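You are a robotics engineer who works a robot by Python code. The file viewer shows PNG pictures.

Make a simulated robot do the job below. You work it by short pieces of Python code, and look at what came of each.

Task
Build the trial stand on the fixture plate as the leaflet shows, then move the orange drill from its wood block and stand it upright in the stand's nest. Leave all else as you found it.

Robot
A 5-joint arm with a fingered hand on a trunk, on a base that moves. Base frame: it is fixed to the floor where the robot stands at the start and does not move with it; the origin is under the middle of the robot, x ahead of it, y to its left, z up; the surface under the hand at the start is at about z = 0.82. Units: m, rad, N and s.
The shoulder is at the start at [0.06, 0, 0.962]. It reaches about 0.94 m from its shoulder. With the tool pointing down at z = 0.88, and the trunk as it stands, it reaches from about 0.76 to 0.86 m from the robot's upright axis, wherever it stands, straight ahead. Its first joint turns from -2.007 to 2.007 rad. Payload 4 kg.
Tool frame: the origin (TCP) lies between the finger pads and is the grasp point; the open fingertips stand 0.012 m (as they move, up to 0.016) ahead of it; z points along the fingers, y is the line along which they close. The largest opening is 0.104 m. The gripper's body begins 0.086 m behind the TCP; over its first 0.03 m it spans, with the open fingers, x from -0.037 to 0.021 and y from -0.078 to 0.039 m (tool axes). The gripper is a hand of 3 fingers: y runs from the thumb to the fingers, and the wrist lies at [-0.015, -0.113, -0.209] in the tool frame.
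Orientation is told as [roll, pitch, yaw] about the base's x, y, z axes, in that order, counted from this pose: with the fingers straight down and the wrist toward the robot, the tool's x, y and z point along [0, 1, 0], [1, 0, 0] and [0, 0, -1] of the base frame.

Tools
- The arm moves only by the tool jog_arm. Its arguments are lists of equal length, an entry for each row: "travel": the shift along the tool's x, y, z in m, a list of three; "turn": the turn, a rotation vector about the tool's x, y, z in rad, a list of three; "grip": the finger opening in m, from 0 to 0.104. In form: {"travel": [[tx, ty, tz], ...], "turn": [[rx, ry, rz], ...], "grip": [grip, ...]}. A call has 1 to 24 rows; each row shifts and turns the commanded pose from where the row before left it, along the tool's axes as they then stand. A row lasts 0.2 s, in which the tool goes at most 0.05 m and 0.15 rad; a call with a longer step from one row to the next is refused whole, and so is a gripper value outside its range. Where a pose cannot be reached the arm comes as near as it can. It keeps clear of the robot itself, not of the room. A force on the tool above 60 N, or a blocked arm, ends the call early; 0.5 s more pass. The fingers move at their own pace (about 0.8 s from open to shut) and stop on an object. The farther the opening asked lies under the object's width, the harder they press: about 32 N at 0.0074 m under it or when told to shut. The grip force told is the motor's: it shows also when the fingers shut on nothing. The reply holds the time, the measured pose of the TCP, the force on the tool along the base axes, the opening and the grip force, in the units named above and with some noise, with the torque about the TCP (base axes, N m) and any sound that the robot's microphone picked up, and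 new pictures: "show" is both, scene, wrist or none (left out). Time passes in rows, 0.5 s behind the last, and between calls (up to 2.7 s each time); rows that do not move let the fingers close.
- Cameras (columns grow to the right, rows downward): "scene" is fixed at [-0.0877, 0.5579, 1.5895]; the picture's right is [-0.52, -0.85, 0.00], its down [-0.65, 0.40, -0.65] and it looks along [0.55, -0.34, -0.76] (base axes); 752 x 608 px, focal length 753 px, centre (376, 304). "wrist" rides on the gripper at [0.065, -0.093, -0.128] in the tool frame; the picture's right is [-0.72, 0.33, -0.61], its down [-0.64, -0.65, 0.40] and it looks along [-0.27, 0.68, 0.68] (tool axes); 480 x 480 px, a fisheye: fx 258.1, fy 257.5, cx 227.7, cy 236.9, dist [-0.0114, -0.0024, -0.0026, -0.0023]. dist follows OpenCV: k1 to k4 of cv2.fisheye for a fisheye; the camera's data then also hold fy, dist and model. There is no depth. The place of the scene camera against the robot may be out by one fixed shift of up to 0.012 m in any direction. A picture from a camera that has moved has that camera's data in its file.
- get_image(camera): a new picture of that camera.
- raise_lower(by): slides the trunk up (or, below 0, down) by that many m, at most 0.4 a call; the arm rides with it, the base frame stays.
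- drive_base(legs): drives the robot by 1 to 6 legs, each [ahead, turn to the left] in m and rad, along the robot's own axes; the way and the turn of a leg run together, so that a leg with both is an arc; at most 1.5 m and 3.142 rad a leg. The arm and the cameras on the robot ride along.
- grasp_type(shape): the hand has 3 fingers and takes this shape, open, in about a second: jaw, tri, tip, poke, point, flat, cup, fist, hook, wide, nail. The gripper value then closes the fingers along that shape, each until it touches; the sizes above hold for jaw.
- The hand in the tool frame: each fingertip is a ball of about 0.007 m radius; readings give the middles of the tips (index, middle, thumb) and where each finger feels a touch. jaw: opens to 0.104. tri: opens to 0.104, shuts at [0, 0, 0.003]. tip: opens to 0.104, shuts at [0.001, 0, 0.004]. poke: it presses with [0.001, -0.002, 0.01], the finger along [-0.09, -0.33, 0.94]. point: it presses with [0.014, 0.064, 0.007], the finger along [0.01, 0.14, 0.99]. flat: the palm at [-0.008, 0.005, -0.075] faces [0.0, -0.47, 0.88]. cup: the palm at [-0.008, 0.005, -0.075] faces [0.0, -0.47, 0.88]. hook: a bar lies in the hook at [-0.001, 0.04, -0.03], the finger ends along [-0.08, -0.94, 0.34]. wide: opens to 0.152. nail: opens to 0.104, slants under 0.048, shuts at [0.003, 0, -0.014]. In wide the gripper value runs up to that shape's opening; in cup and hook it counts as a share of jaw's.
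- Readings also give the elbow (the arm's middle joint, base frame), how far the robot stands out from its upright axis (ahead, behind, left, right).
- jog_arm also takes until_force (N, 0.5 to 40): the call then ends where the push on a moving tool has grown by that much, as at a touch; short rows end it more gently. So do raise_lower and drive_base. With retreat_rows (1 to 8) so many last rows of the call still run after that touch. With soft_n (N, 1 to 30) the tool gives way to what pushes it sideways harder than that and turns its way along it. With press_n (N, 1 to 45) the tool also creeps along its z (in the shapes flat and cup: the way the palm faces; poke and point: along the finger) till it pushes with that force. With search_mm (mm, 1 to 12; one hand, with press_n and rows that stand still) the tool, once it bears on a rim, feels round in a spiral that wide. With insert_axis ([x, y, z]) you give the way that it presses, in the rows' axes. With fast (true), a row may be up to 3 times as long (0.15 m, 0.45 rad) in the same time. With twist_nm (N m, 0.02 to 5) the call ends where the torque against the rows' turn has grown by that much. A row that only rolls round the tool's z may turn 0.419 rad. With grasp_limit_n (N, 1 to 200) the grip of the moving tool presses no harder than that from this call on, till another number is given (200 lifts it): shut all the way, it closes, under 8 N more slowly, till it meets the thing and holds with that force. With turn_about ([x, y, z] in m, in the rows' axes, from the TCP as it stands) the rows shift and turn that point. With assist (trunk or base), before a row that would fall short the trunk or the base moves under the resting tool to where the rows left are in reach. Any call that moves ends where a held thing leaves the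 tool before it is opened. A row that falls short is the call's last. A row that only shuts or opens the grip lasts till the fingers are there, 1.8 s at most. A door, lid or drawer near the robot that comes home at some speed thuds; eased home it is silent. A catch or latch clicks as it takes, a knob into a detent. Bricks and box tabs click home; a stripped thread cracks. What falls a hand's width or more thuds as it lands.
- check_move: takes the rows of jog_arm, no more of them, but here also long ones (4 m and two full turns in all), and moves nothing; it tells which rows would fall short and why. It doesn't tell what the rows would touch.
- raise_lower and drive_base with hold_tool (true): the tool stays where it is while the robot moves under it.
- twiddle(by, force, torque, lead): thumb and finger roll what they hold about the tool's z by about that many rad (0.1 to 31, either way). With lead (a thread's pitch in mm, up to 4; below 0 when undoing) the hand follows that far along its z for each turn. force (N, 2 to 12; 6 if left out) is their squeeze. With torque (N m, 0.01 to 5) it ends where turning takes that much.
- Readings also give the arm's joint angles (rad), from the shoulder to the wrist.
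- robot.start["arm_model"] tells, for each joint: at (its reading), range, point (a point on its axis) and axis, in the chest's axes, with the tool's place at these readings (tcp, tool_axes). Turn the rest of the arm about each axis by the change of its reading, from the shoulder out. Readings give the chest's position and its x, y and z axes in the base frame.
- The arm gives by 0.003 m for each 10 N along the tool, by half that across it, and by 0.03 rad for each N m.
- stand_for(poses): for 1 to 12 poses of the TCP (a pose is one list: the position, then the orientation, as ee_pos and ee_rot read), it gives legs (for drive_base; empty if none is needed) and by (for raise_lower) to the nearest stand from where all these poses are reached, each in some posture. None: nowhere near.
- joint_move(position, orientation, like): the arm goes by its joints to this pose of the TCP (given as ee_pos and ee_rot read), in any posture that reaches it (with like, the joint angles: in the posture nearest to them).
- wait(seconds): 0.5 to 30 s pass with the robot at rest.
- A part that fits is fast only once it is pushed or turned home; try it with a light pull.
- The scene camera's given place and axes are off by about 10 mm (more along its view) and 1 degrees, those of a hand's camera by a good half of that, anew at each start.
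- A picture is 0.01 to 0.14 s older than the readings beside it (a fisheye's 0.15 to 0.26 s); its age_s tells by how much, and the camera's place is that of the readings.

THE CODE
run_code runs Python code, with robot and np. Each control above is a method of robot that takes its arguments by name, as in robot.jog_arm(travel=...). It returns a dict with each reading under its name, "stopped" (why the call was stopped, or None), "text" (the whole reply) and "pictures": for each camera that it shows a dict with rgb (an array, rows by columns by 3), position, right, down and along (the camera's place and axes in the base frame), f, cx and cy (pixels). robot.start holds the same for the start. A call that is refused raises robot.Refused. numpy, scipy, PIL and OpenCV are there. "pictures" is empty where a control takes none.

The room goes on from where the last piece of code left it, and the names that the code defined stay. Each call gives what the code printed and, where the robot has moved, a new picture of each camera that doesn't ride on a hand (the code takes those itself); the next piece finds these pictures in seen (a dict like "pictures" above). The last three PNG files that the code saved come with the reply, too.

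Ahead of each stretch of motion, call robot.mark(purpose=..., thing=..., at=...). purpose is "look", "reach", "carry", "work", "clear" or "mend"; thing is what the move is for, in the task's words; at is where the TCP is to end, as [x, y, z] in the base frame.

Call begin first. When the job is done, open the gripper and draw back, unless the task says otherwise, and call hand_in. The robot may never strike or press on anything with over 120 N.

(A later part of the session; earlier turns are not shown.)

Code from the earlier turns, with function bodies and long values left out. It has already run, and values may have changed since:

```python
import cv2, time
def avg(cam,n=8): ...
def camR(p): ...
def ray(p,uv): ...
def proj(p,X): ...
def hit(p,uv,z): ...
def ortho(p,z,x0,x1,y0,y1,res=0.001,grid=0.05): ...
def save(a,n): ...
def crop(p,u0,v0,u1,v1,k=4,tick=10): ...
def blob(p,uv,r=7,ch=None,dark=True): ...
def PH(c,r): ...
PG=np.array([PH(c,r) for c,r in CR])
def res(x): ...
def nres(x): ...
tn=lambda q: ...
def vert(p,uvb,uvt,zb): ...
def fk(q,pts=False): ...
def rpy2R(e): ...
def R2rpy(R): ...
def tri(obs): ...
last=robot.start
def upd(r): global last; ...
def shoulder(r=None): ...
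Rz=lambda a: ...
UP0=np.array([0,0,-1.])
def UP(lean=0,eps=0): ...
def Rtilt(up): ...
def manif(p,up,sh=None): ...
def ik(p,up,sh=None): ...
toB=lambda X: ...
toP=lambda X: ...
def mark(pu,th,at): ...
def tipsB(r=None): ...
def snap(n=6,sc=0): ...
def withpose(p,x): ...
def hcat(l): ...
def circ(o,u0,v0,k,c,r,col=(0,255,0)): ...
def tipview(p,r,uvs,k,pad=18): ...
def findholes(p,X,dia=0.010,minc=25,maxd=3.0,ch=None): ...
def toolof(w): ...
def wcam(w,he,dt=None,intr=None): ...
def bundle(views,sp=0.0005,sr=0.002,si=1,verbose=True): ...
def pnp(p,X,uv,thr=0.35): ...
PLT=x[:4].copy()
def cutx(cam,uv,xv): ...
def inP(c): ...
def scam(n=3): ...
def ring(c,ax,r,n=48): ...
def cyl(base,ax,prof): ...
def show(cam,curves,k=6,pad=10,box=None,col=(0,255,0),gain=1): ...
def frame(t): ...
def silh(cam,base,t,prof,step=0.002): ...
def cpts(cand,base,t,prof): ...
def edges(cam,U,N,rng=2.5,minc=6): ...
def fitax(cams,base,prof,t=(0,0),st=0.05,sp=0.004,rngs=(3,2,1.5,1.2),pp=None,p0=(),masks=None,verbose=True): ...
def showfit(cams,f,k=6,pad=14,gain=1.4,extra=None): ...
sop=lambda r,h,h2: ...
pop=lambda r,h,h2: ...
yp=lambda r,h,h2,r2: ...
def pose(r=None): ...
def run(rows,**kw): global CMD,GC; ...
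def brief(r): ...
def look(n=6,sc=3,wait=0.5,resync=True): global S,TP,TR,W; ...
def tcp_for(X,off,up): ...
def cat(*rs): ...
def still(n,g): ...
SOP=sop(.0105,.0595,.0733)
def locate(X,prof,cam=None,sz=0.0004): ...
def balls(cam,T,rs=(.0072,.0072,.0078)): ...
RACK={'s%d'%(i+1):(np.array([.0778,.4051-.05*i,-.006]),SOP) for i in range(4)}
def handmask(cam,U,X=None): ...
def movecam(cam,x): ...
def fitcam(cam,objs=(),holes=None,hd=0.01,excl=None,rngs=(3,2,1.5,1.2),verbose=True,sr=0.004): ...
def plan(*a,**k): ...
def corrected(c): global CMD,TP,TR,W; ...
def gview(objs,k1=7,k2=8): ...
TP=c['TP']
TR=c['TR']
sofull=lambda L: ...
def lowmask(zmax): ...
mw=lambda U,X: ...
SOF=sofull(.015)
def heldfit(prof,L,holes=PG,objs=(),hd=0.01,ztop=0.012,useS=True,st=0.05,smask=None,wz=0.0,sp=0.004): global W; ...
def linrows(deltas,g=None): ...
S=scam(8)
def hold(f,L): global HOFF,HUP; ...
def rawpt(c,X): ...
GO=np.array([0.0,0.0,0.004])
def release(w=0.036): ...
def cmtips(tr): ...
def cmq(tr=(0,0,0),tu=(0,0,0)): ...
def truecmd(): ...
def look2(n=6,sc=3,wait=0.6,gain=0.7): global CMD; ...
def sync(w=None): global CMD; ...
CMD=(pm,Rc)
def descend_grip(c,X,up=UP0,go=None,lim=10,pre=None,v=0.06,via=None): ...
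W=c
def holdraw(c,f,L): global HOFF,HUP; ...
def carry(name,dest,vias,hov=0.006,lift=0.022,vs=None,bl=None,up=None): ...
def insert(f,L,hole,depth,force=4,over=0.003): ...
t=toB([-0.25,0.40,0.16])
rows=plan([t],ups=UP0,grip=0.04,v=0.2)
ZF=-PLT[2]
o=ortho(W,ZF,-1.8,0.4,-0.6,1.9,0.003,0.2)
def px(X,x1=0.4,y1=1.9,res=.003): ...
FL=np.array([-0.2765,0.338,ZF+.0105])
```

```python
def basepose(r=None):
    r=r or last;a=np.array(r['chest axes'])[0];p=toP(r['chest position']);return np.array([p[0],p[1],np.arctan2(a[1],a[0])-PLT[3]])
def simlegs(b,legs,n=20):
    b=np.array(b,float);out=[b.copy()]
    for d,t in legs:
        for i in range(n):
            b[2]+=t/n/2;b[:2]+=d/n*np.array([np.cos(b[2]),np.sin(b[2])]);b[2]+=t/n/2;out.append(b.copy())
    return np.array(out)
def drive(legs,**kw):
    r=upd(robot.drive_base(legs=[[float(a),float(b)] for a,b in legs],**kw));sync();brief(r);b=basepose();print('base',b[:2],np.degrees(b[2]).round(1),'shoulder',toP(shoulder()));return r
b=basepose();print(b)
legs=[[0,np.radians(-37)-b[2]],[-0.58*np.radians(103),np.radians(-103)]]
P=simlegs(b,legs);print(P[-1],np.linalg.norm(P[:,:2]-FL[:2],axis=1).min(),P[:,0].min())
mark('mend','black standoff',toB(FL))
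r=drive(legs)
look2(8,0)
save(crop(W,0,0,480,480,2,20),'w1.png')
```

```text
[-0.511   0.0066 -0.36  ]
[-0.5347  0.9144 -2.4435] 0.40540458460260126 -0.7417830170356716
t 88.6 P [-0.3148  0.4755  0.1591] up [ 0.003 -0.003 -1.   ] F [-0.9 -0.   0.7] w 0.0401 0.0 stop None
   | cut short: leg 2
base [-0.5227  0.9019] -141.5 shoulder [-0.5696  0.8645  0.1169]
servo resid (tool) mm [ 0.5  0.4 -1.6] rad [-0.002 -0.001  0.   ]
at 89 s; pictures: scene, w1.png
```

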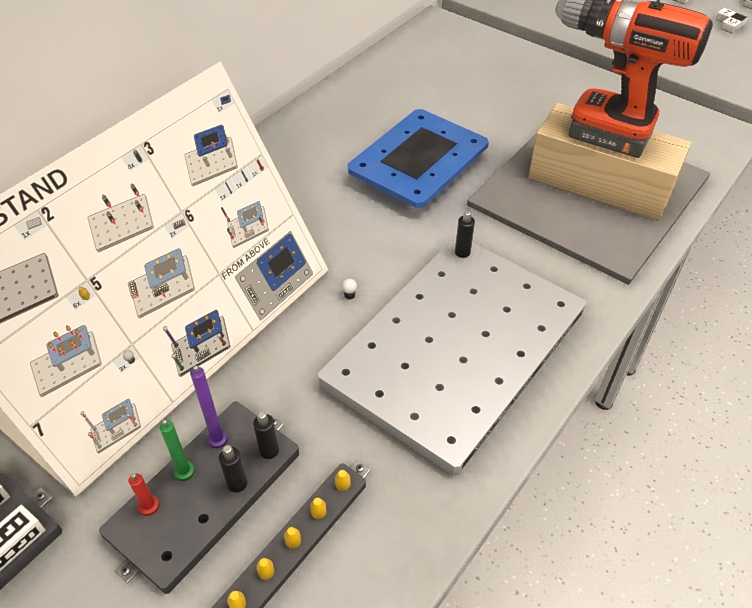

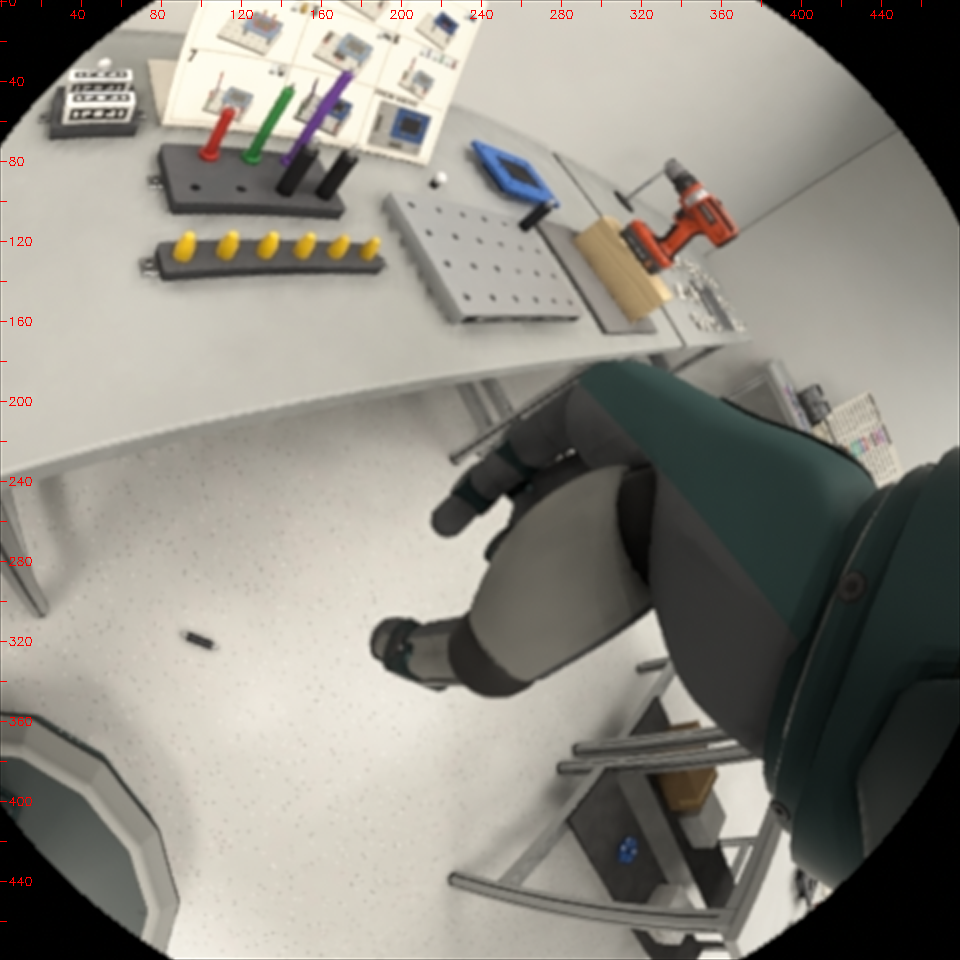

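```python
print('bench legs',hit(W,[(226,439),(279,384),(287,374),(318,333)],ZF))
print('bench top',hit(W,[(368,468)],ZF+.8))
print('ends',hit(W,[(90.7,316.3),(108,323.3)],ZF+.0105))
save(crop(W,80,305,120,335,14),'c1.png')
U1=UP(-15,0)
for dz in(0,-.3,-.35):
    sh=shoulder()+[0,0,dz];print(dz,ik(toB(FL),U1,sh),ik(toB(FL+[0,0,.1]),U1,sh))
R=manif(toB(FL),U1);y=Rz(PLT[3]).T@R[:,1];print(np.degrees(np.arctan2(y[1],y[0])))
```

```text
bench legs [[-1.1412  0.0889 -0.8445]
 [-1.1403 -0.4326 -0.8445]
 [-1.1369 -0.5377 -0.8445]
 [-1.128  -1.0627 -0.8445]]
bench top [[-1.1413  0.1259 -0.0445]]
ends [[-0.248   0.3591 -0.834 ]
 [-0.305   0.2997 -0.834 ]]
0 None None
-0.3 {'D': np.float64(0.656), 'upper': np.float64(-22.3), 'ok': True} {'D': np.float64(0.593), 'upper': np.float64(-3.0), 'ok': True}
-0.35 {'D': np.float64(0.624), 'upper': np.float64(-12.0), 'ok': True} {'D': np.float64(0.566), 'upper': np.float64(5.4), 'ok': True}
-41.903394943935695
at 89 s; pictures: c1.png
```

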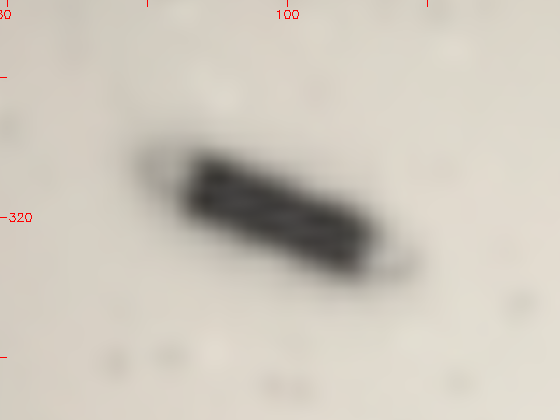

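```python
r=upd(robot.grasp_type(shape='jaw'));GC=0.104
r=upd(robot.raise_lower(by=-0.38));sync();brief(r)
U1=UP(-13.5,0);FL=np.array([-0.2765,0.333,ZF+.0105])
t=toB(FL+[0,0,0.085])
rows=plan([t+[0,0,0.12],t],ups=[U1,U1],grip=0.05,v=0.22,blend=0.08);print(len(rows['grip']),robot.check_move(**rows)['text'].split('\n')[0])
run(rows);look2(8,0)
save(crop(W,60,160,330,420,3,20),'w1.png')
```

```text
t 95.5 P [-0.3148  0.4759 -0.2216] up [ 0.002 -0.003 -1.   ] F [ 0.7 -0.1  0.4] w 0.0978 0.1 stop None
15 every row is in reach
t 101.2 P [-0.2788  0.3328 -0.7501] up [-0.234  0.001 -0.972] F [ 0.3 -0.3 -0.5] w 0.049 0.1 stop None
servo resid (tool) mm [-1.8 -0.5 -0.4] rad [-0.002 -0.001  0.001]
at 102 s; pictures: scene, w1.png
```

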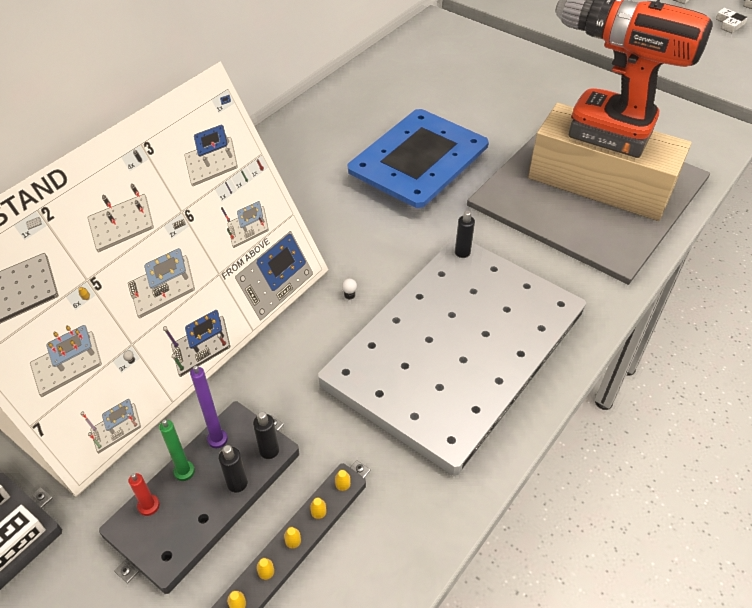

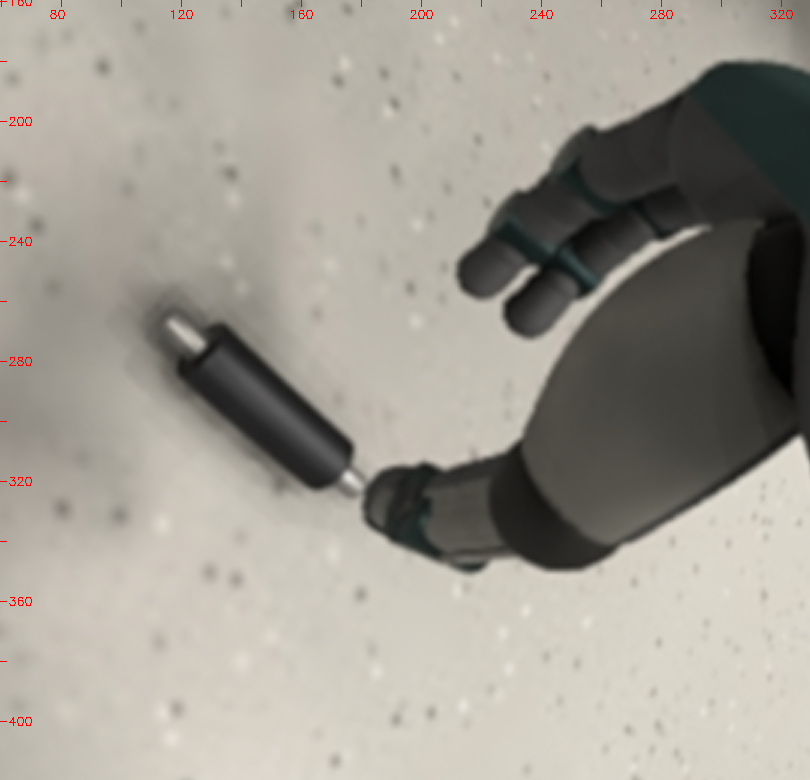

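```python
a=np.radians(46);ax=np.array([np.cos(a),np.sin(a),0])
pf=lambda L1,L2,h,r1,r2:[(-L1,r1-.001),(-L1+.001,r1),(-1e-5,r1),(0,.0105),(h,.0105),(h+1e-5,r2),(h+L2-.001,r2),(h+L2,r2-.001)]
cen=hit(W,[(148,295)],ZF+.0105)[0]
f=fitax([W],cen-0.03*ax,None,t=ax[:2]*np.pi/2,st=0.05,sp=np.array([.005,.005,.001]),pp=pf,p0=(.014,.014,.0595,.0045,.0045),masks=[lambda U,X:U[:,0]<181])
ax=frame(f['t'])[:,2];print(ax,np.degrees(np.arctan2(ax[1],ax[0])),f['base']+ax*.03)
im=crop((255*(W['rgb']/255.)**.8).astype(np.uint8),105,255,195,335,8)
save(hcat([showfit([W],f,8,10),im]),'c1.png')
```

```text
fit [-0.2995  0.3103 -0.8343] tilt [1.009 1.125] bias [-0.05] [0.0155 0.0163 0.0588 0.0051 0.0018] n [123] med px 0.16 sd [0.0002 0.0008 0.0011 0.0448 0.011 ]
[0.6663 0.7433 0.0597] 48.127896944894026 [-0.2795  0.3326 -0.8325]
at 102 s; pictures: c1.png
```

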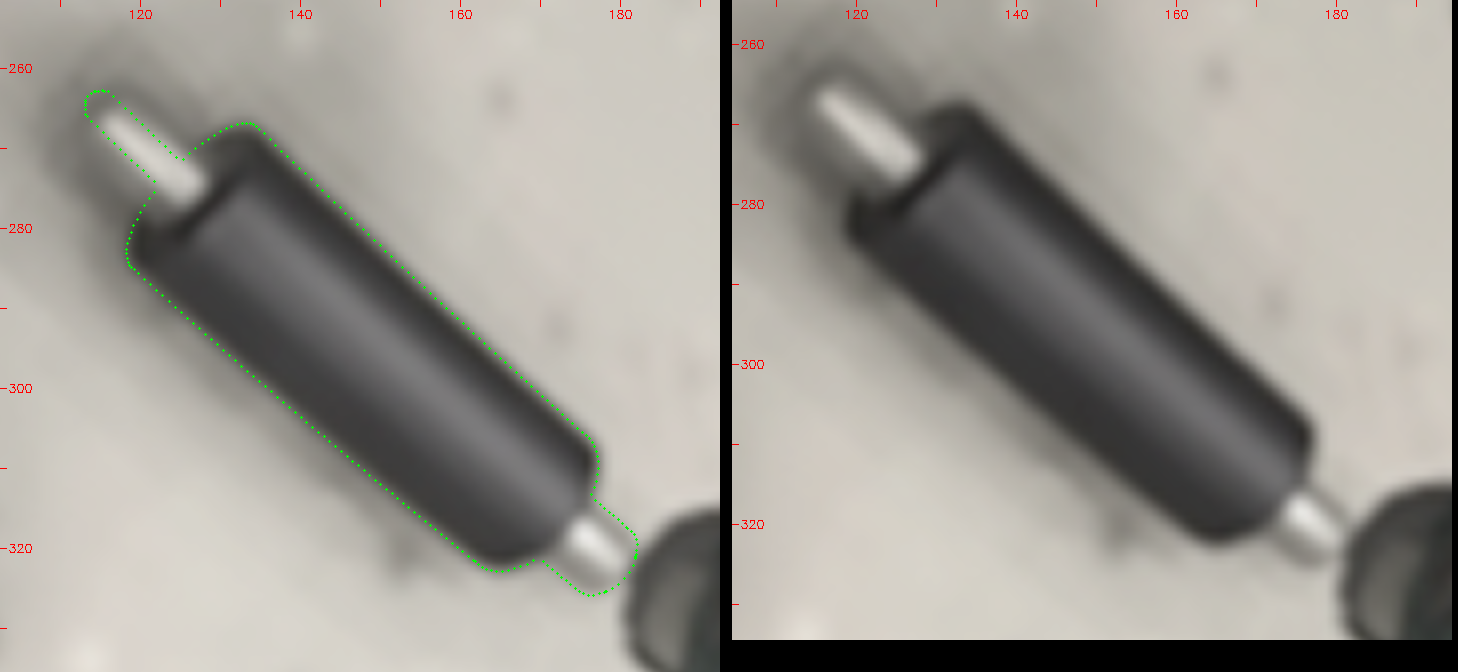

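```python
BODY=[(0,.0105),(.0595,.0105)]
for a in(45.5,47,48.5):
    ax=np.array([np.cos(np.radians(a)),np.sin(np.radians(a)),0])
    f=fitax([W],cen-0.03*ax,BODY,t=ax[:2]*np.pi/2,st=0.004,sp=np.array([.005,.005,.0003]),masks=[lambda U,X:U[:,0]<181])
ax=np.array([np.cos(np.radians(46.8)),np.sin(np.radians(46.8)),0])
f=fitax([W],cen-0.03*ax,BODY,t=ax[:2]*np.pi/2,st=0.004,sp=np.array([.005,.005,.0003]),masks=[lambda U,X:U[:,0]<181])
Xg=f['base']+ax*0.039
U1=UP(-13,0)
g=tcp_for(Xg+[0,0,0.004],np.array([0,0,0.003]),U1);R=Rz(PLT[3]).T@manif(g,U1);print('y.axis',R[:,1]@ax,Xg)
run(plan([g+[0,0,0.025],g],ups=U1,v=0.1,blend=0.02,grip=0.042))
look2(6,0)
f=fitax([W],f['base'],BODY,t=ax[:2]*np.pi/2,st=0.004,sp=np.array([.003,.003,.001]),masks=[lambda U,X:handmask(W,U)])
print('in tool',TR.T@(f['base']+ax*.039-TP),TR.T@ax,(np.array(last['fingertips'])@TR.T+TP)[:,2]-ZF)
save(showfit([W],f,7,25),'c1.png')
```

```text
fit [-0.3004  0.3074 -0.8373] tilt [1.1   1.146] bias [0.06] [] n [93] med px 0.18 sd [0.0001 0.0007 0.0011 0.0046 0.0041]
fit [-0.3002  0.3075 -0.8372] tilt [1.07  1.145] bias [0.08] [] n [95] med px 0.17 sd [0.0001 0.0007 0.0011 0.0042 0.0039]
fit [-0.3     0.3082 -0.8367] tilt [1.04  1.134] bias [0.05] [] n [94] med px 0.14 sd [0.0001 0.0006 0.0009 0.0041 0.0036]
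fit [-0.3003  0.3074 -0.8375] tilt [1.075 1.144] bias [0.1] [] n [95] med px 0.17 sd [0.0001 0.0008 0.0012 0.0042 0.0029]
y.axis -0.0180347712490222 [-0.2736  0.3358 -0.8375]
t 103.3 P [-0.273   0.3368 -0.8297] up [-0.225 -0.001 -0.974] F [-0.3 -0.5  1.7] w 0.0418 0.1 stop None
   | touch: [[0.0101, 0.0284, 0.0122], -, -]
servo resid (tool) mm [-0.7 -0.9 -1.5] rad [ 0.001  0.    -0.   ]
fit [-0.3012  0.3069 -0.8349] tilt [1.075 1.146] bias [0.03] [] n [45] med px 0.15 sd [0.0002 0.0011 0.0011 0.004  0.0037]
in tool [-0.001   0.0003  0.0054] [ 0.9743 -0.0179 -0.2247] [0.0095 0.0135 0.0115]
at 104 s; pictures: scene, c1.png
```

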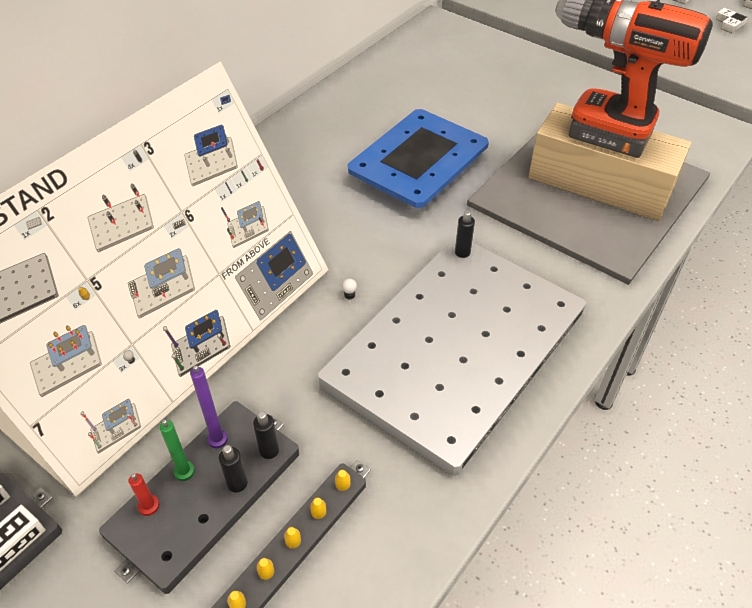

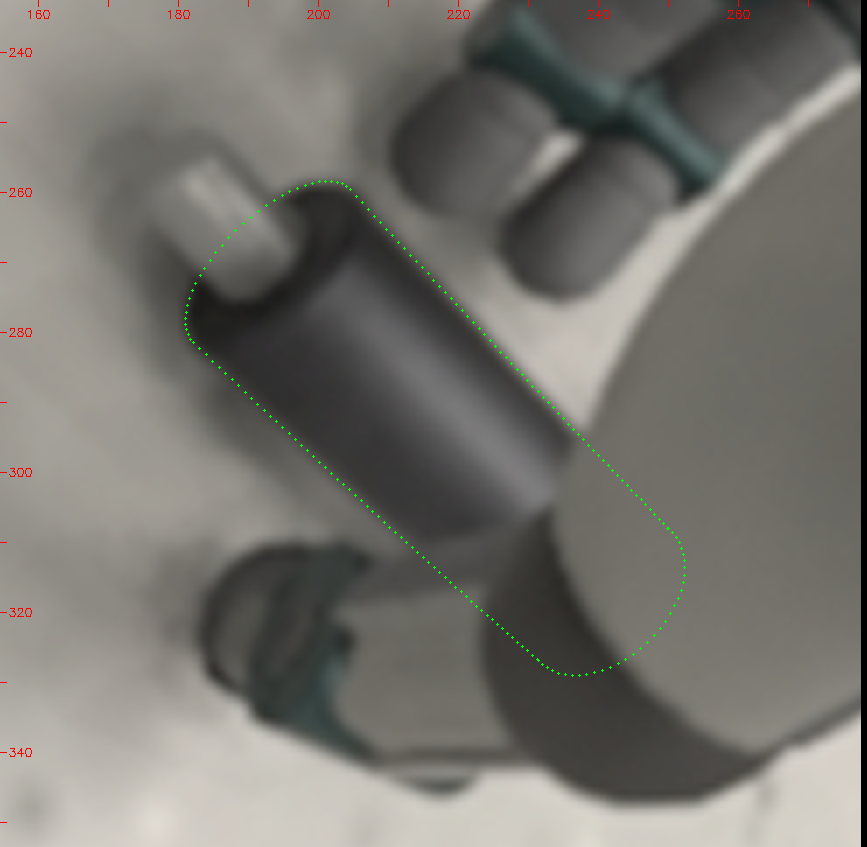

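```python
r=run(cat(still(1,0.03),still(1,0.0)),grasp_limit_n=12);print(r['fingertips'])
r=run(plan([CMD[0]+[0,0,0.03]],ups=U1,v=0.05));print(r['fingertips'])
look2(6,0)
f=fitax([W],f['base']+[0,0,.03],BODY,t=ax[:2]*np.pi/2,st=0.03,sp=np.array([.002,.002,.002]),masks=[lambda U,X:handmask(W,U)])
print('in tool',TR.T@(f['base']+frame(f['t'])[:,2]*.039-TP),TR.T@frame(f['t'])[:,2]);brief(last)
save(showfit([W],f,6,25),'c1.png')
```

```text
t 105.2 P [-0.273   0.3369 -0.8298] up [-0.225 -0.002 -0.974] F [0.4 0.3 0.9] w 0.023 11.7 stop None
   | mean force: [-0.02, -0.16, 1.55]
   | touch: [[0.0072, 0.0124, 0.0045], [-0.0113, 0.0117, 0.0038], [0.0009, -0.0099, 0.0024]]
[[0.0064, 0.0158, 0.0031], [-0.0113, 0.0179, 0.0031], [0.0005, -0.0156, 0.0013]]
t 106.5 P [-0.2732  0.3358 -0.8   ] up [-0.227 -0.001 -0.974] F [-0.   0.4 -0.8] w 0.0202 11.9 stop None
   | touch: [[0.0063, 0.0108, 0.0032], [-0.0114, 0.0126, 0.0046], [0.0006, -0.0098, 0.0032]]
[[0.006, 0.0147, 0.003], [-0.0112, 0.0164, 0.0043], [-0.0001, -0.0157, 0.0018]]
servo resid (tool) mm [-1.9  0.1 -1. ] rad [ 0.001 -0.002  0.   ]
fit [-0.3004  0.3056 -0.8029] tilt [1.061 1.151] bias [0.01] [] n [16] med px 0.16 sd [0.0008 0.0024 0.003  0.0393 0.0256]
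in tool [-0.0008  0.0004  0.003 ] [ 0.9723 -0.027  -0.2321]
t 107.1 P [-0.2733  0.3357 -0.8   ] up [-0.227 -0.001 -0.974] F [-0.2  0.6 -0.2] w 0.0202 11.9 stop None
   | mean force: [0.09, -0.13, -0.95]
   | touch: [[0.0067, 0.0116, 0.0033], [-0.0107, 0.0124, 0.0037], [0.001, -0.0104, 0.002]]
at 107 s; pictures: scene, c1.png
```

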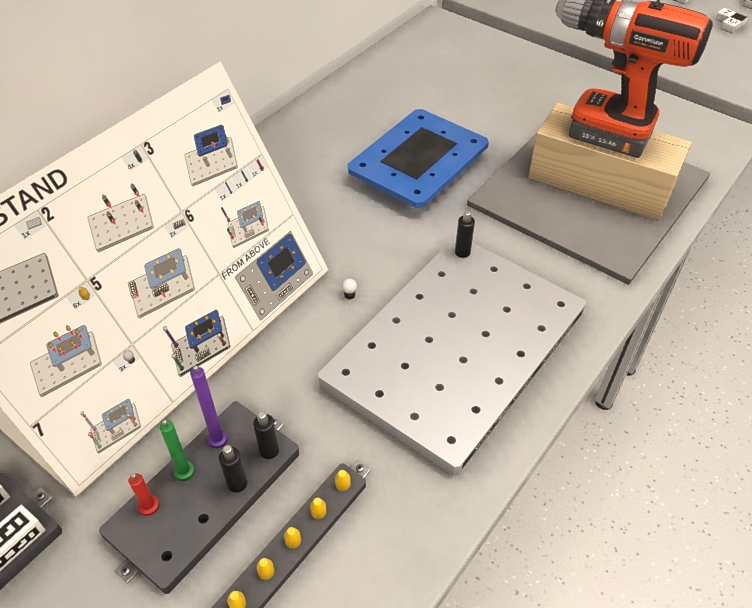

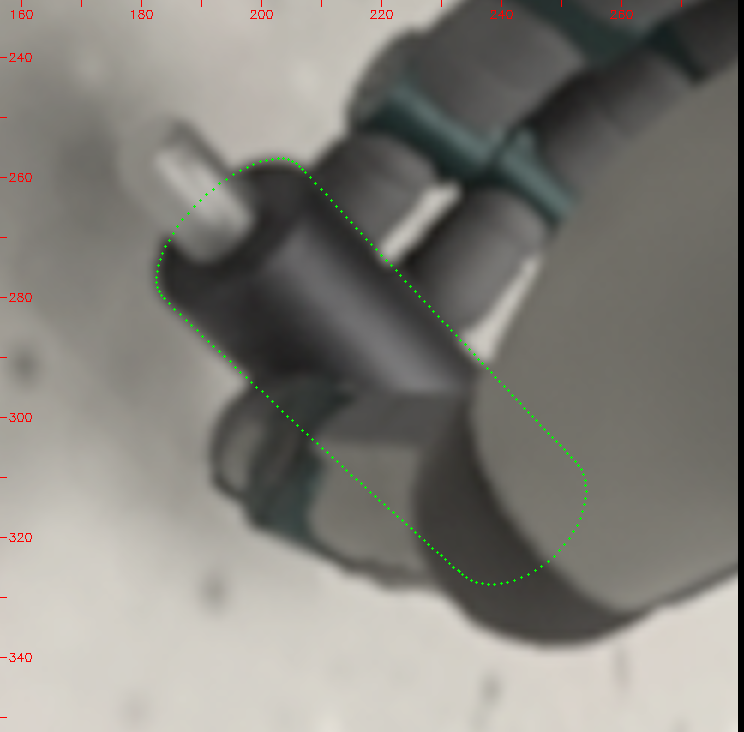

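```python
HUP=np.array([0.9723,-0.027,-0.2321]);HOFF=np.array([-0.0008,0.0004,0.003])-HUP*(0.039+0.015)
t=toB([-0.31,0.39,-0.22])
mark('carry','black standoff',toB([0.075,0.025,0.04]))
rows=plan([CMD[0]+[0,0,0.08],t],ups=[U1,HUP],v=0.17,acc=0.25,blend=0.05);print(len(rows['grip']),robot.check_move(**{k:v[:24] for k,v in rows.items()})['text'].split('\n')[0])
r=run(rows);print(r['fingertips'])
if not r['stopped']:
    r=upd(robot.raise_lower(by=0.38));sync();brief(r);print(r['fingertips'],r['joint angles'])
look2(6,0,wait=0)
save(crop(W,0,0,480,480,2,20),'w1.png')
```

```text
27 every row is in reach
t 113.6 P [-0.3111  0.3894 -0.2211] up [ 0.973 -0.022 -0.232] F [-0.2  0.8 -0.7] w 0.0202 12.2 stop None
   | touch: [[0.006, 0.0112, 0.003], [-0.0104, 0.0111, 0.0043], [0.0006, -0.0109, 0.0031]]
[[0.006, 0.0147, 0.003], [-0.0112, 0.0164, 0.0043], [0.001, -0.0163, 0.0024]]
t 118.9 P [-0.3099  0.3902  0.1592] up [ 0.972 -0.021 -0.233] F [-0.1 -0.7 -1.1] w 0.0202 11.9 stop None
   | touch: [[0.0058, 0.0108, 0.0029], [-0.0112, 0.0114, 0.0042], [0.0015, -0.0102, 0.0023]]
[[0.006, 0.0147, 0.003], [-0.0112, 0.0164, 0.0043], [0.001, -0.0163, 0.0024]] [-1.33, 0.072, 0.0, 2.416, 0.0, -0.716, 1.447]
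servo resid (tool) mm [ 0.5 -0.3 -0.2] rad [-0.002 -0.    -0.005]
at 119 s; pictures: scene, w1.png
```

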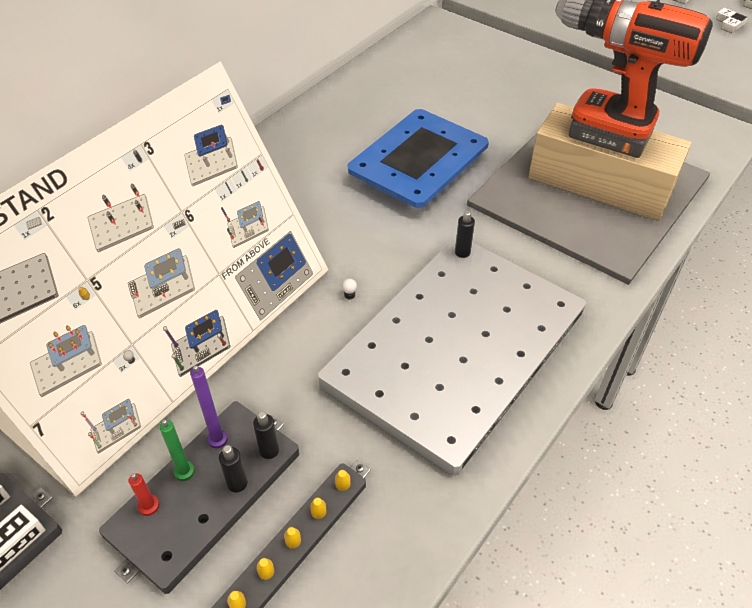

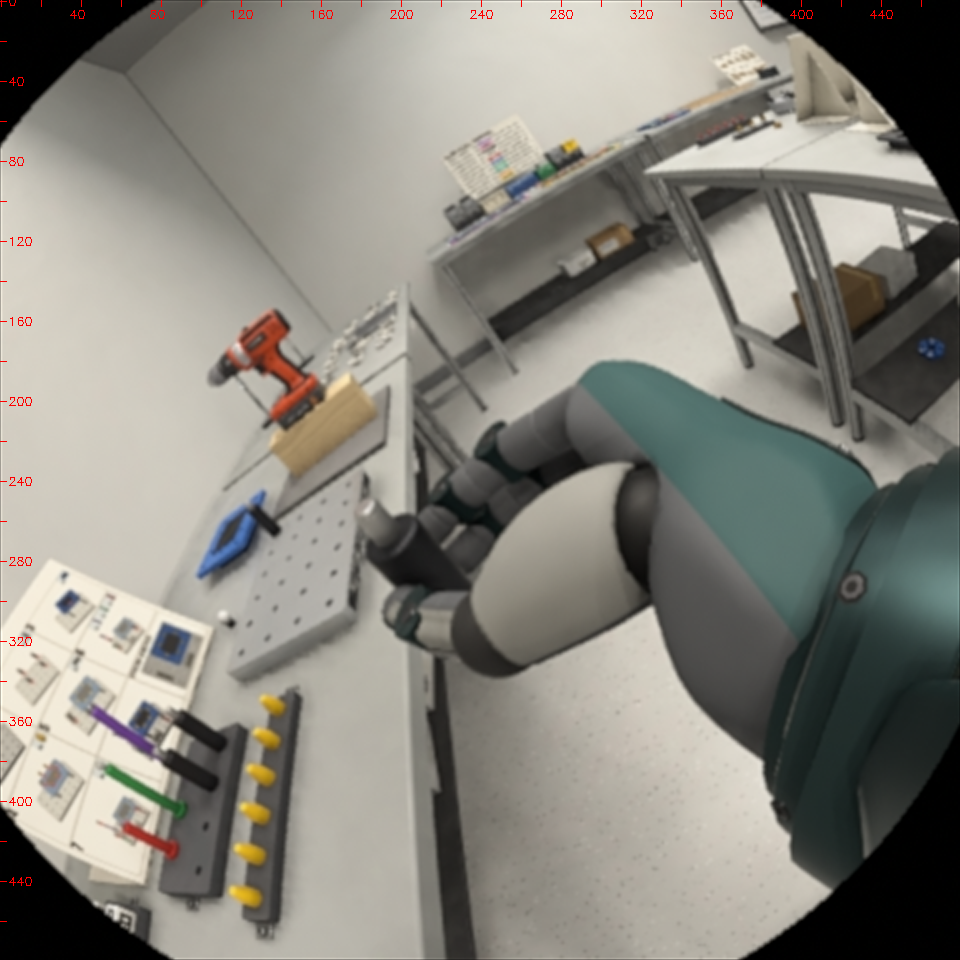

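```python
def arc_to(b,xy,h2):
    """turn on the spot, then one arc (forward or backward) that ends at xy with heading h2"""
    d=np.array(xy)-b[:2];L=np.linalg.norm(d);a=np.arctan2(d[1],d[0]);wr=lambda x:(x+np.pi)%(2*np.pi)-np.pi
    sg=1 if abs(wr(a-h2))<np.pi/2 else -1
    if sg<0:a=wr(a+np.pi)
    t=2*wr(h2-a);h1=h2-t;s_=L*(1 if abs(t)<1e-6 else (t/2)/np.sin(t/2))
    return [[0,wr(h1-b[2])],[sg*s_,t]]
def handpath(legs):
    b=basepose();P=simlegs(b,legs,6);tp=toP(CMD[0]);rel=Rz(-b[2])[:2,:2]@(tp[:2]-b[:2])
    for q in P[::2]:print(q[:2].round(3),np.degrees(q[2]).round(0),'tcp',(q[:2]+Rz(q[2])[:2,:2]@rel).round(3))
def axis_for(sh,h):return np.array(sh)-0.06*np.array([np.cos(h),np.sin(h)])
hB=np.radians(-65)
legs=arc_to(basepose(),axis_for([-0.51,-0.065],hB),hB);print(legs);handpath(legs)
r=drive(legs);print(r['fingertips'])
look2(6,3);c=fitcam(W,[],PG)
save(crop(W,0,0,480,480,2,20),'w1.png')
```

```text
[[0, np.float64(0.4324568321043225)], [np.float64(0.9445018745093042), np.float64(0.9031018357864999)]]
[-0.521  0.902] -142.0 tcp [-0.31  0.39]
[-0.521  0.902] -133.0 tcp [-0.239  0.426]
[-0.521  0.902] -125.0 tcp [-0.173  0.471]
[-0.521  0.902] -117.0 tcp [-0.115  0.526]
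[-0.619  0.604] -99.0 tcp [-0.12   0.365]
[-0.624  0.29 ] -82.0 tcp [-0.076  0.21 ]
[-0.535 -0.011] -65.0 tcp [0.012 0.075]
t 125.5 P [0.0105 0.0697 0.1585] up [ 0.972 -0.022 -0.233] F [ 0.6  0.2 -1.1] w 0.0201 12.1 stop None
   | touch: [[0.0061, 0.011, 0.0042], [-0.0109, 0.0124, 0.0047], [0.0004, -0.0098, 0.0029]]
   | cut short: leg 2
base [-0.5395 -0.013 ] -65.3 shoulder [-0.5144 -0.0675  0.1176]
[[0.006, 0.0147, 0.003], [-0.0112, 0.0164, 0.0043], [0.001, -0.0163, 0.0024]]
servo resid (tool) mm [0.3 0.8 0.6] rad [-0.    -0.001 -0.001]
camfit d [0.0009 0.001  0.0009] rot [-0.0027  0.0017 -0.0016] n 0 8 med 0.37 sd [0.0004 0.0008 0.0005]
at 126 s; pictures: scene, w1.png
```

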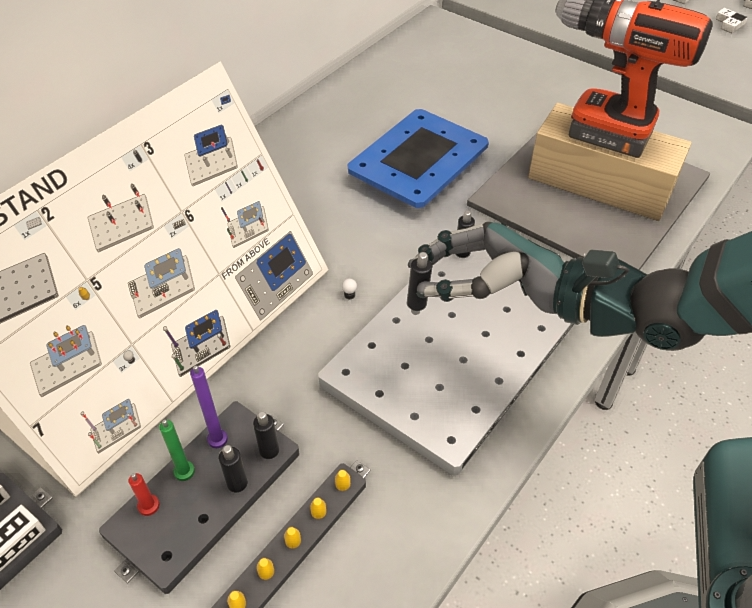

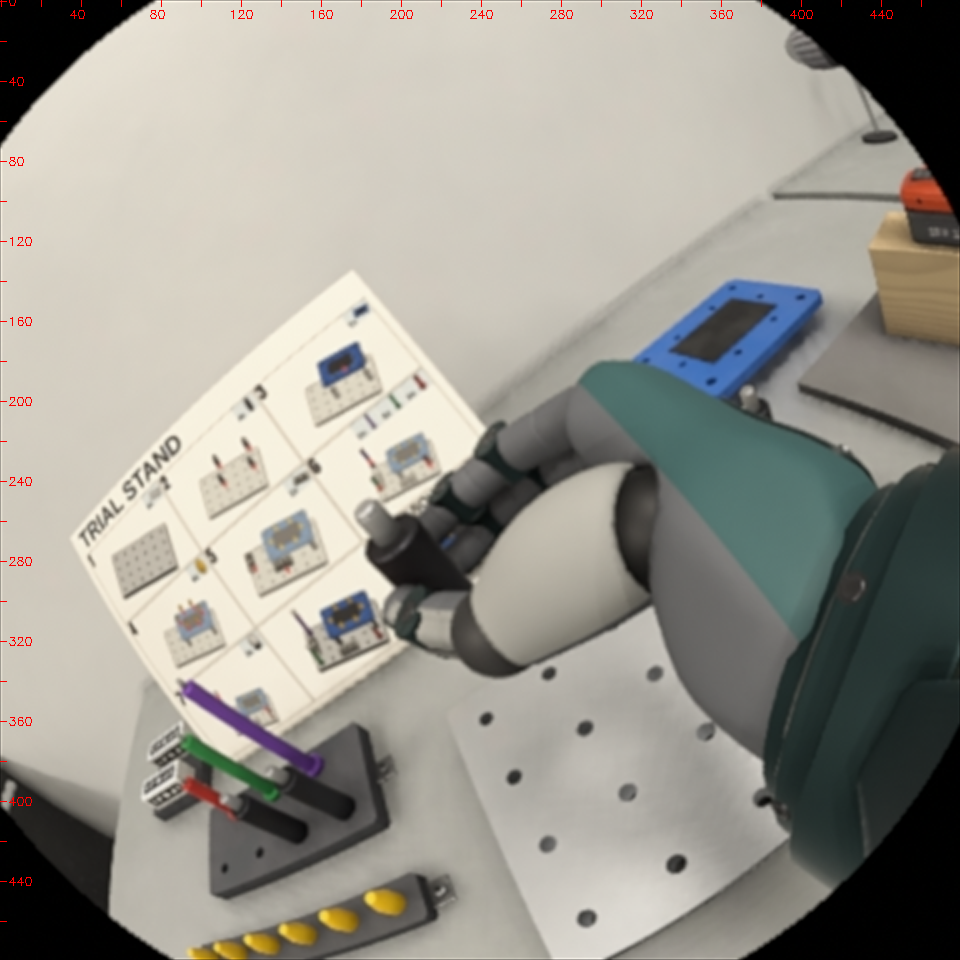

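```python
def fingmask(cam,c,rad=(0.010,0.010,0.011)):
    """mask for points hidden by the fingers in any camera, from capsules in the tool frame"""
    T=np.array(c['raw']['r']['fingertips']);segs=[(T[0],T[0]+[0.002,0.02,-0.015],rad[0]),(T[1],T[1]+[0,0.025,-0.012],rad[1]),(T[2],T[2]+[0,-0.01,-0.01],rad[2]),(T[2]+[0,-0.01,-0.01],np.array([0,-0.037,-0.045]),0.011),(np.array([0,-0.037,-0.045]),np.array([0,-0.03,-0.08]),0.018)]
    def m(U,X):
        ok=np.ones(len(U),bool)
        for a,b,r_ in segs:
            for t in np.linspace(0,1,5):
                P=c['TP']+c['TR']@(a+(b-a)*t);d=np.linalg.norm(P-cam['position'])
                ok&=np.linalg.norm(U-proj(cam,P),axis=1)>r_*cam['f']/d
        return ok
    return m
def heldfit(prof,L,holes=PG,objs=(),hd=0.01,useS=True,st=0.05,sp=0.004,wm=None,excl=None,rngs=(3,2,1.5,1.2)):
    c=fitcam(W,objs,holes,hd,excl=excl);ax=c['TR']@HUP;b=c['TP']+c['TR']@HOFF+L*ax
    ms=[wm or (lambda U,X:handmask(c,U)),fingmask(S,c)]
    f=fitax([c,S] if useS else [c],b,prof,t=ax[:2],st=st,sp=sp,masks=ms,rngs=rngs);f['cams']=[c,S]
    a=frame(f['t'])[:,2];gp=f['base']+a*((c['TP']+c['TR']@[0,0,.003]-f['base'])@a)
    print('tip',f['base']-L*a,'grip pt in tool',c['TR'].T@(gp-c['TP']),(c['TR'].T@a).round(3))
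    return f
f=heldfit(SOF,.015)
save(showfit(f['cams'],f,6,12),'c1.png')
holdraw(f['cams'][0],f,.015)
hole=PH(2,0);g=tcp_for(hole+[0,0,0.008],HOFF,HUP);print(toP(g),ik(g,HUP))
rows=plan([g+[0,0,0.05],g],ups=HUP,vs=[0.15,0.06],blend=0.03);print(robot.check_move(**rows)['text'].split('\n')[0])
R=Rz(PLT[3]).T@manif(g,HUP)
for n,p_ in[('body',[-.037,0,-.09]),('ring',[-.055,-.071,-.153]),('wrist',[-.06,-.113,-.209])]:print(n,toP(g)+R@p_-[0,0,.022])
```

```text
camfit d [0.0009 0.001  0.0009] rot [-0.0027  0.0017 -0.0016] n 0 8 med 0.37 sd [0.0004 0.0008 0.0005]
fit [0.0154 0.0733 0.12  ] tilt [-0.041 -0.018] bias [0.19 0.08] [] n [34, 55] med px 0.13 sd [0.0001 0.0002 0.0002 0.0029 0.0038]
tip [0.016  0.0736 0.105 ] grip pt in tool [0.     0.0007 0.003 ] [ 0.961 -0.04  -0.275]
[0.0724 0.0235 0.0625] {'D': np.float64(0.362), 'upper': np.float64(59.6), 'ok': True}
every row is in reach
body [ 0.0013 -0.042   0.0297]
ring [-0.095  -0.0346  0.0326]
wrist [-0.1637 -0.0418  0.0449]
at 126 s; pictures: scene, c1.png
```

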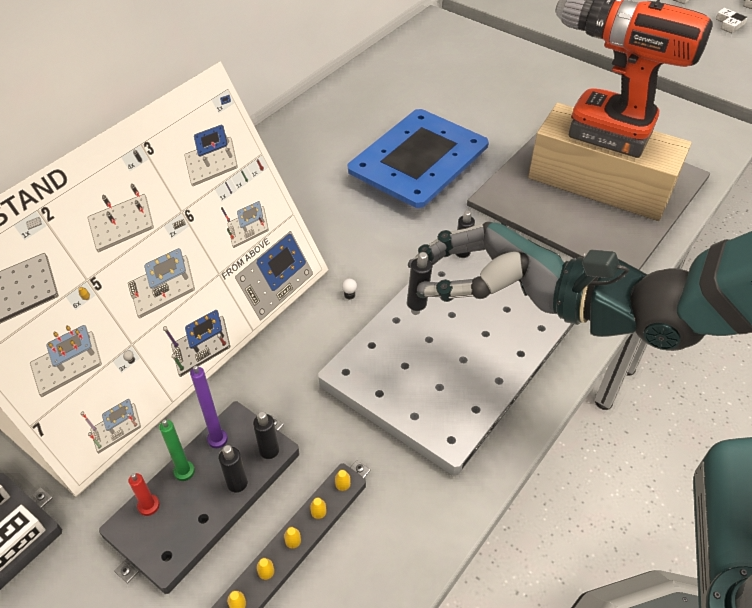

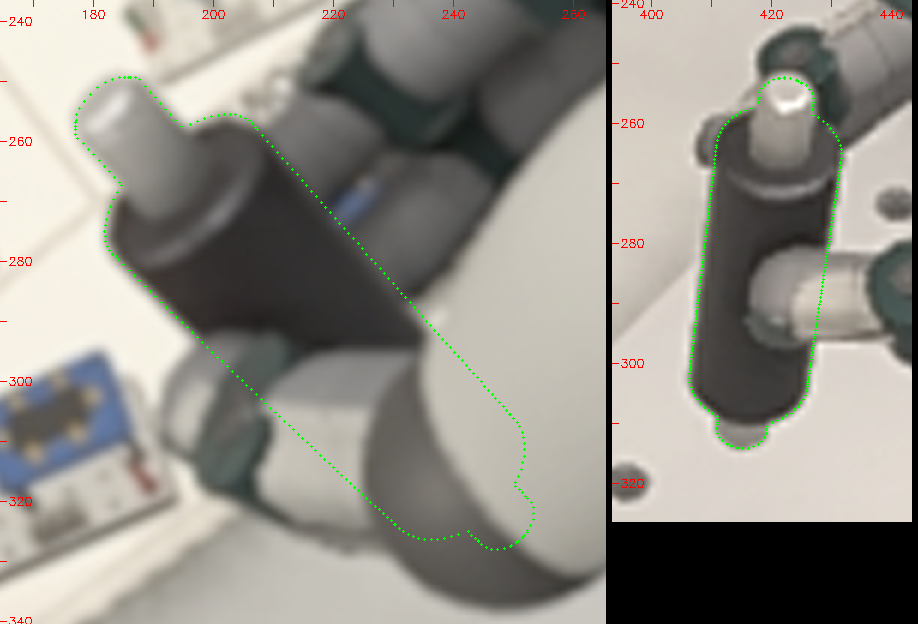

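```python
g=tcp_for(rawpt(f['cams'][0],hole+[0,0,0.006]),HOFF,HUP)
run(plan([g+[0,0,0.05],g],ups=HUP,vs=[0.15,0.06],blend=0.03))
look2(6,4);f=heldfit(SOF,.015,objs=RACK.values())
save(showfit(f['cams'],f,6,12,extra=[ring(hole,[0,0,1],.005)]),'c1.png')
```

```text
t 128.1 P [0.0725 0.0225 0.0608] up [ 0.962 -0.037 -0.272] F [-0.   1.1 -0.7] w 0.0201 11.7 stop None
   | touch: [[0.0062, 0.0108, 0.0031], [-0.0111, 0.012, 0.0054], [0.0012, -0.01, 0.0029]]
servo resid (tool) mm [ 1.6  1.4 -0.1] rad [ 0.001  0.003 -0.003]
camfit d [-0.      0.0003  0.0002] rot [ 0.0012 -0.0033 -0.0001] n 180 7 med 0.30 sd [0.0002 0.0001 0.0003]
fit [0.0758 0.0255 0.0217] tilt [ 0.003 -0.016] bias [ 0.09 -0.02] [] n [34, 49] med px 0.09 sd [0.0002 0.0003 0.0002 0.0043 0.0045]
tip [0.0757 0.0257 0.0067] grip pt in tool [0.0003 0.0009 0.0039] [ 0.96  -0.023 -0.278]
at 129 s; pictures: scene, c1.png
```

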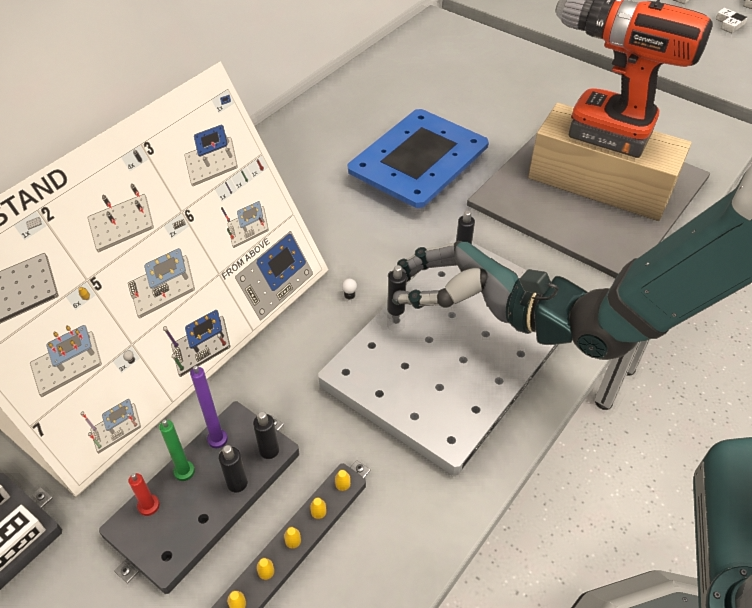

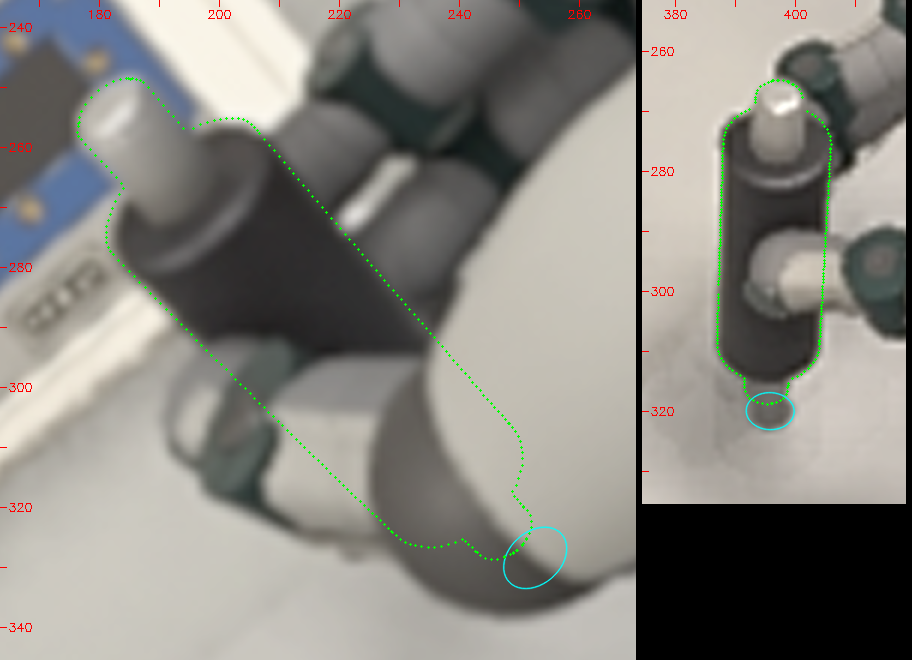

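```python
def insert(f,L,hole,depth,force=4,over=0.002):
    tip=hold(f,L);pm,Rm=toolof(W['raw']);d=hole+[0,0,0.002]-tip+(toP(pm)-toP(CMD[0]))
    D=depth+0.002+over;n=int(np.ceil(D/0.004))
    r=run(linrows([[d[0],d[1],d[2]*.5],[0,0,d[2]*.5]]+[[0,0,-D/n]]*n),until_force=force)
    pm,Rm=toolof(robot.get_image(camera='wrist')['pictures']['wrist']);tz=toP(pm+Rm@HOFF)-hole
    print('tip now at',tz,'wanted depth',-depth);return tz[2]<-depth+0.002
ok=insert(f,.015,hole,.014);print(ok)
look2(4,4,wait=0);c=f['cams'][0]
g=fitax([S],hole+[0,0,.001],SOP,sp=np.array([.0003,.0003,.003]),st=0.01,masks=[fingmask(S,W)])
```

```text
t 130.5 P [0.072  0.0218 0.0381] up [ 0.962 -0.035 -0.27 ] F [-0.3  0.   2.9] w 0.0201 11.6 stop None
   | touch: [[0.0063, 0.0104, 0.0026], [-0.0112, 0.0115, 0.0047], [0.0006, -0.0088, 0.0037]]
tip now at [ 0.0004 -0.0002 -0.0161] wanted depth -0.014
True
servo resid (tool) mm [ 1.6  1.6 -0.1] rad [-0.003  0.005 -0.004]
fit [0.0749 0.025  0.0014] tilt [0.002 0.002] bias [0.01] [] n [44] med px 0.06 sd [0.0002 0.0003 0.0005 0.007  0.0088]
at 131 s; pictures: scene
```

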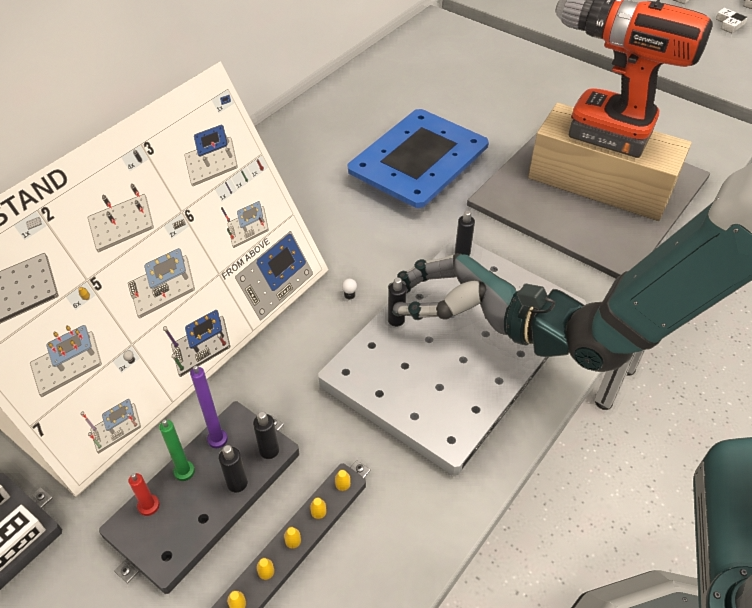

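```python
mark('clear','black standoff',CMD[0]+[0,0,.07])
run(cat(still(1,0.03),still(1,0.045)))
p=CMD[0];R=CMD[1];u0=R.T@[0,0,1];back=-R[:,2].copy();back[2]=0
g=tcp_for(RACK['s3'][0]+[0,0,.051],GO,UP0)
mark('reach','black standoff',g)
rows=plan([p+back*0.03+[0,0,0.02],p+back*0.04+[0,0,0.09],toB([0.0,0.24,0.14])],ups=[u0,UP(55,0),UP0],vs=[0.08,0.2,0.22],blend=[0.015,0.04,0]);print(len(rows['grip']),robot.check_move(**rows)['text'].split('\n')[0])
run(rows)
r=upd(robot.grasp_type(shape='tip'));GC=0.104
run(plan([g+[-0.012,-0.012,0.07],g+[0,0,0.05],g+[0,0,0.028]],vs=[0.15,0.1,0.06],blend=[0.02,0.01,0],grip=0.034,gspan=(0,0.5)))
look2(6,4)
c=fitcam(W,RACK.values());print('part in tool',c['TR'].T@(RACK['s3'][0]+[0,0,.051]-c['TP']),'green',c['TR'].T@(RACK['green'][0]+[0,0,.09]-c['TP']))
W=c;save(gview([(RACK['s3'][0],(0,0),SOP)],6,6),'c1.png')
```

```text
t 132.1 P [0.0722 0.0225 0.0384] up [ 0.961 -0.038 -0.274] F [-0.7 -0.5  0.7] w 0.0444 0.1 stop None
   | mean force: [-0.06, 0.05, 0.73]
19 every row is in reach
t 136.4 P [0.0014 0.2406 0.1391] up [-0.001  0.004 -1.   ] F [0.9 0.4 0.6] w 0.0451 0.0 stop None
t 139.2 P [0.0779 0.3054 0.0754] up [ 0.001  0.    -1.   ] F [-0.  -0.4 -0.1] w 0.0333 0.0 stop None
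servo resid (tool) mm [-1.3  0.6  0. ] rad [-0.001 -0.    -0.002]
camfit d [0.0001 0.0007 0.0021] rot [-0.0033 -0.0009 -0.0013] n 414 0 med 0.45 sd [0.0002 0.0001 0.0002]
part in tool [-0.0006 -0.0008  0.0326] green [-0.0075  0.0591 -0.0064]
at 140 s; pictures: scene, c1.png
```

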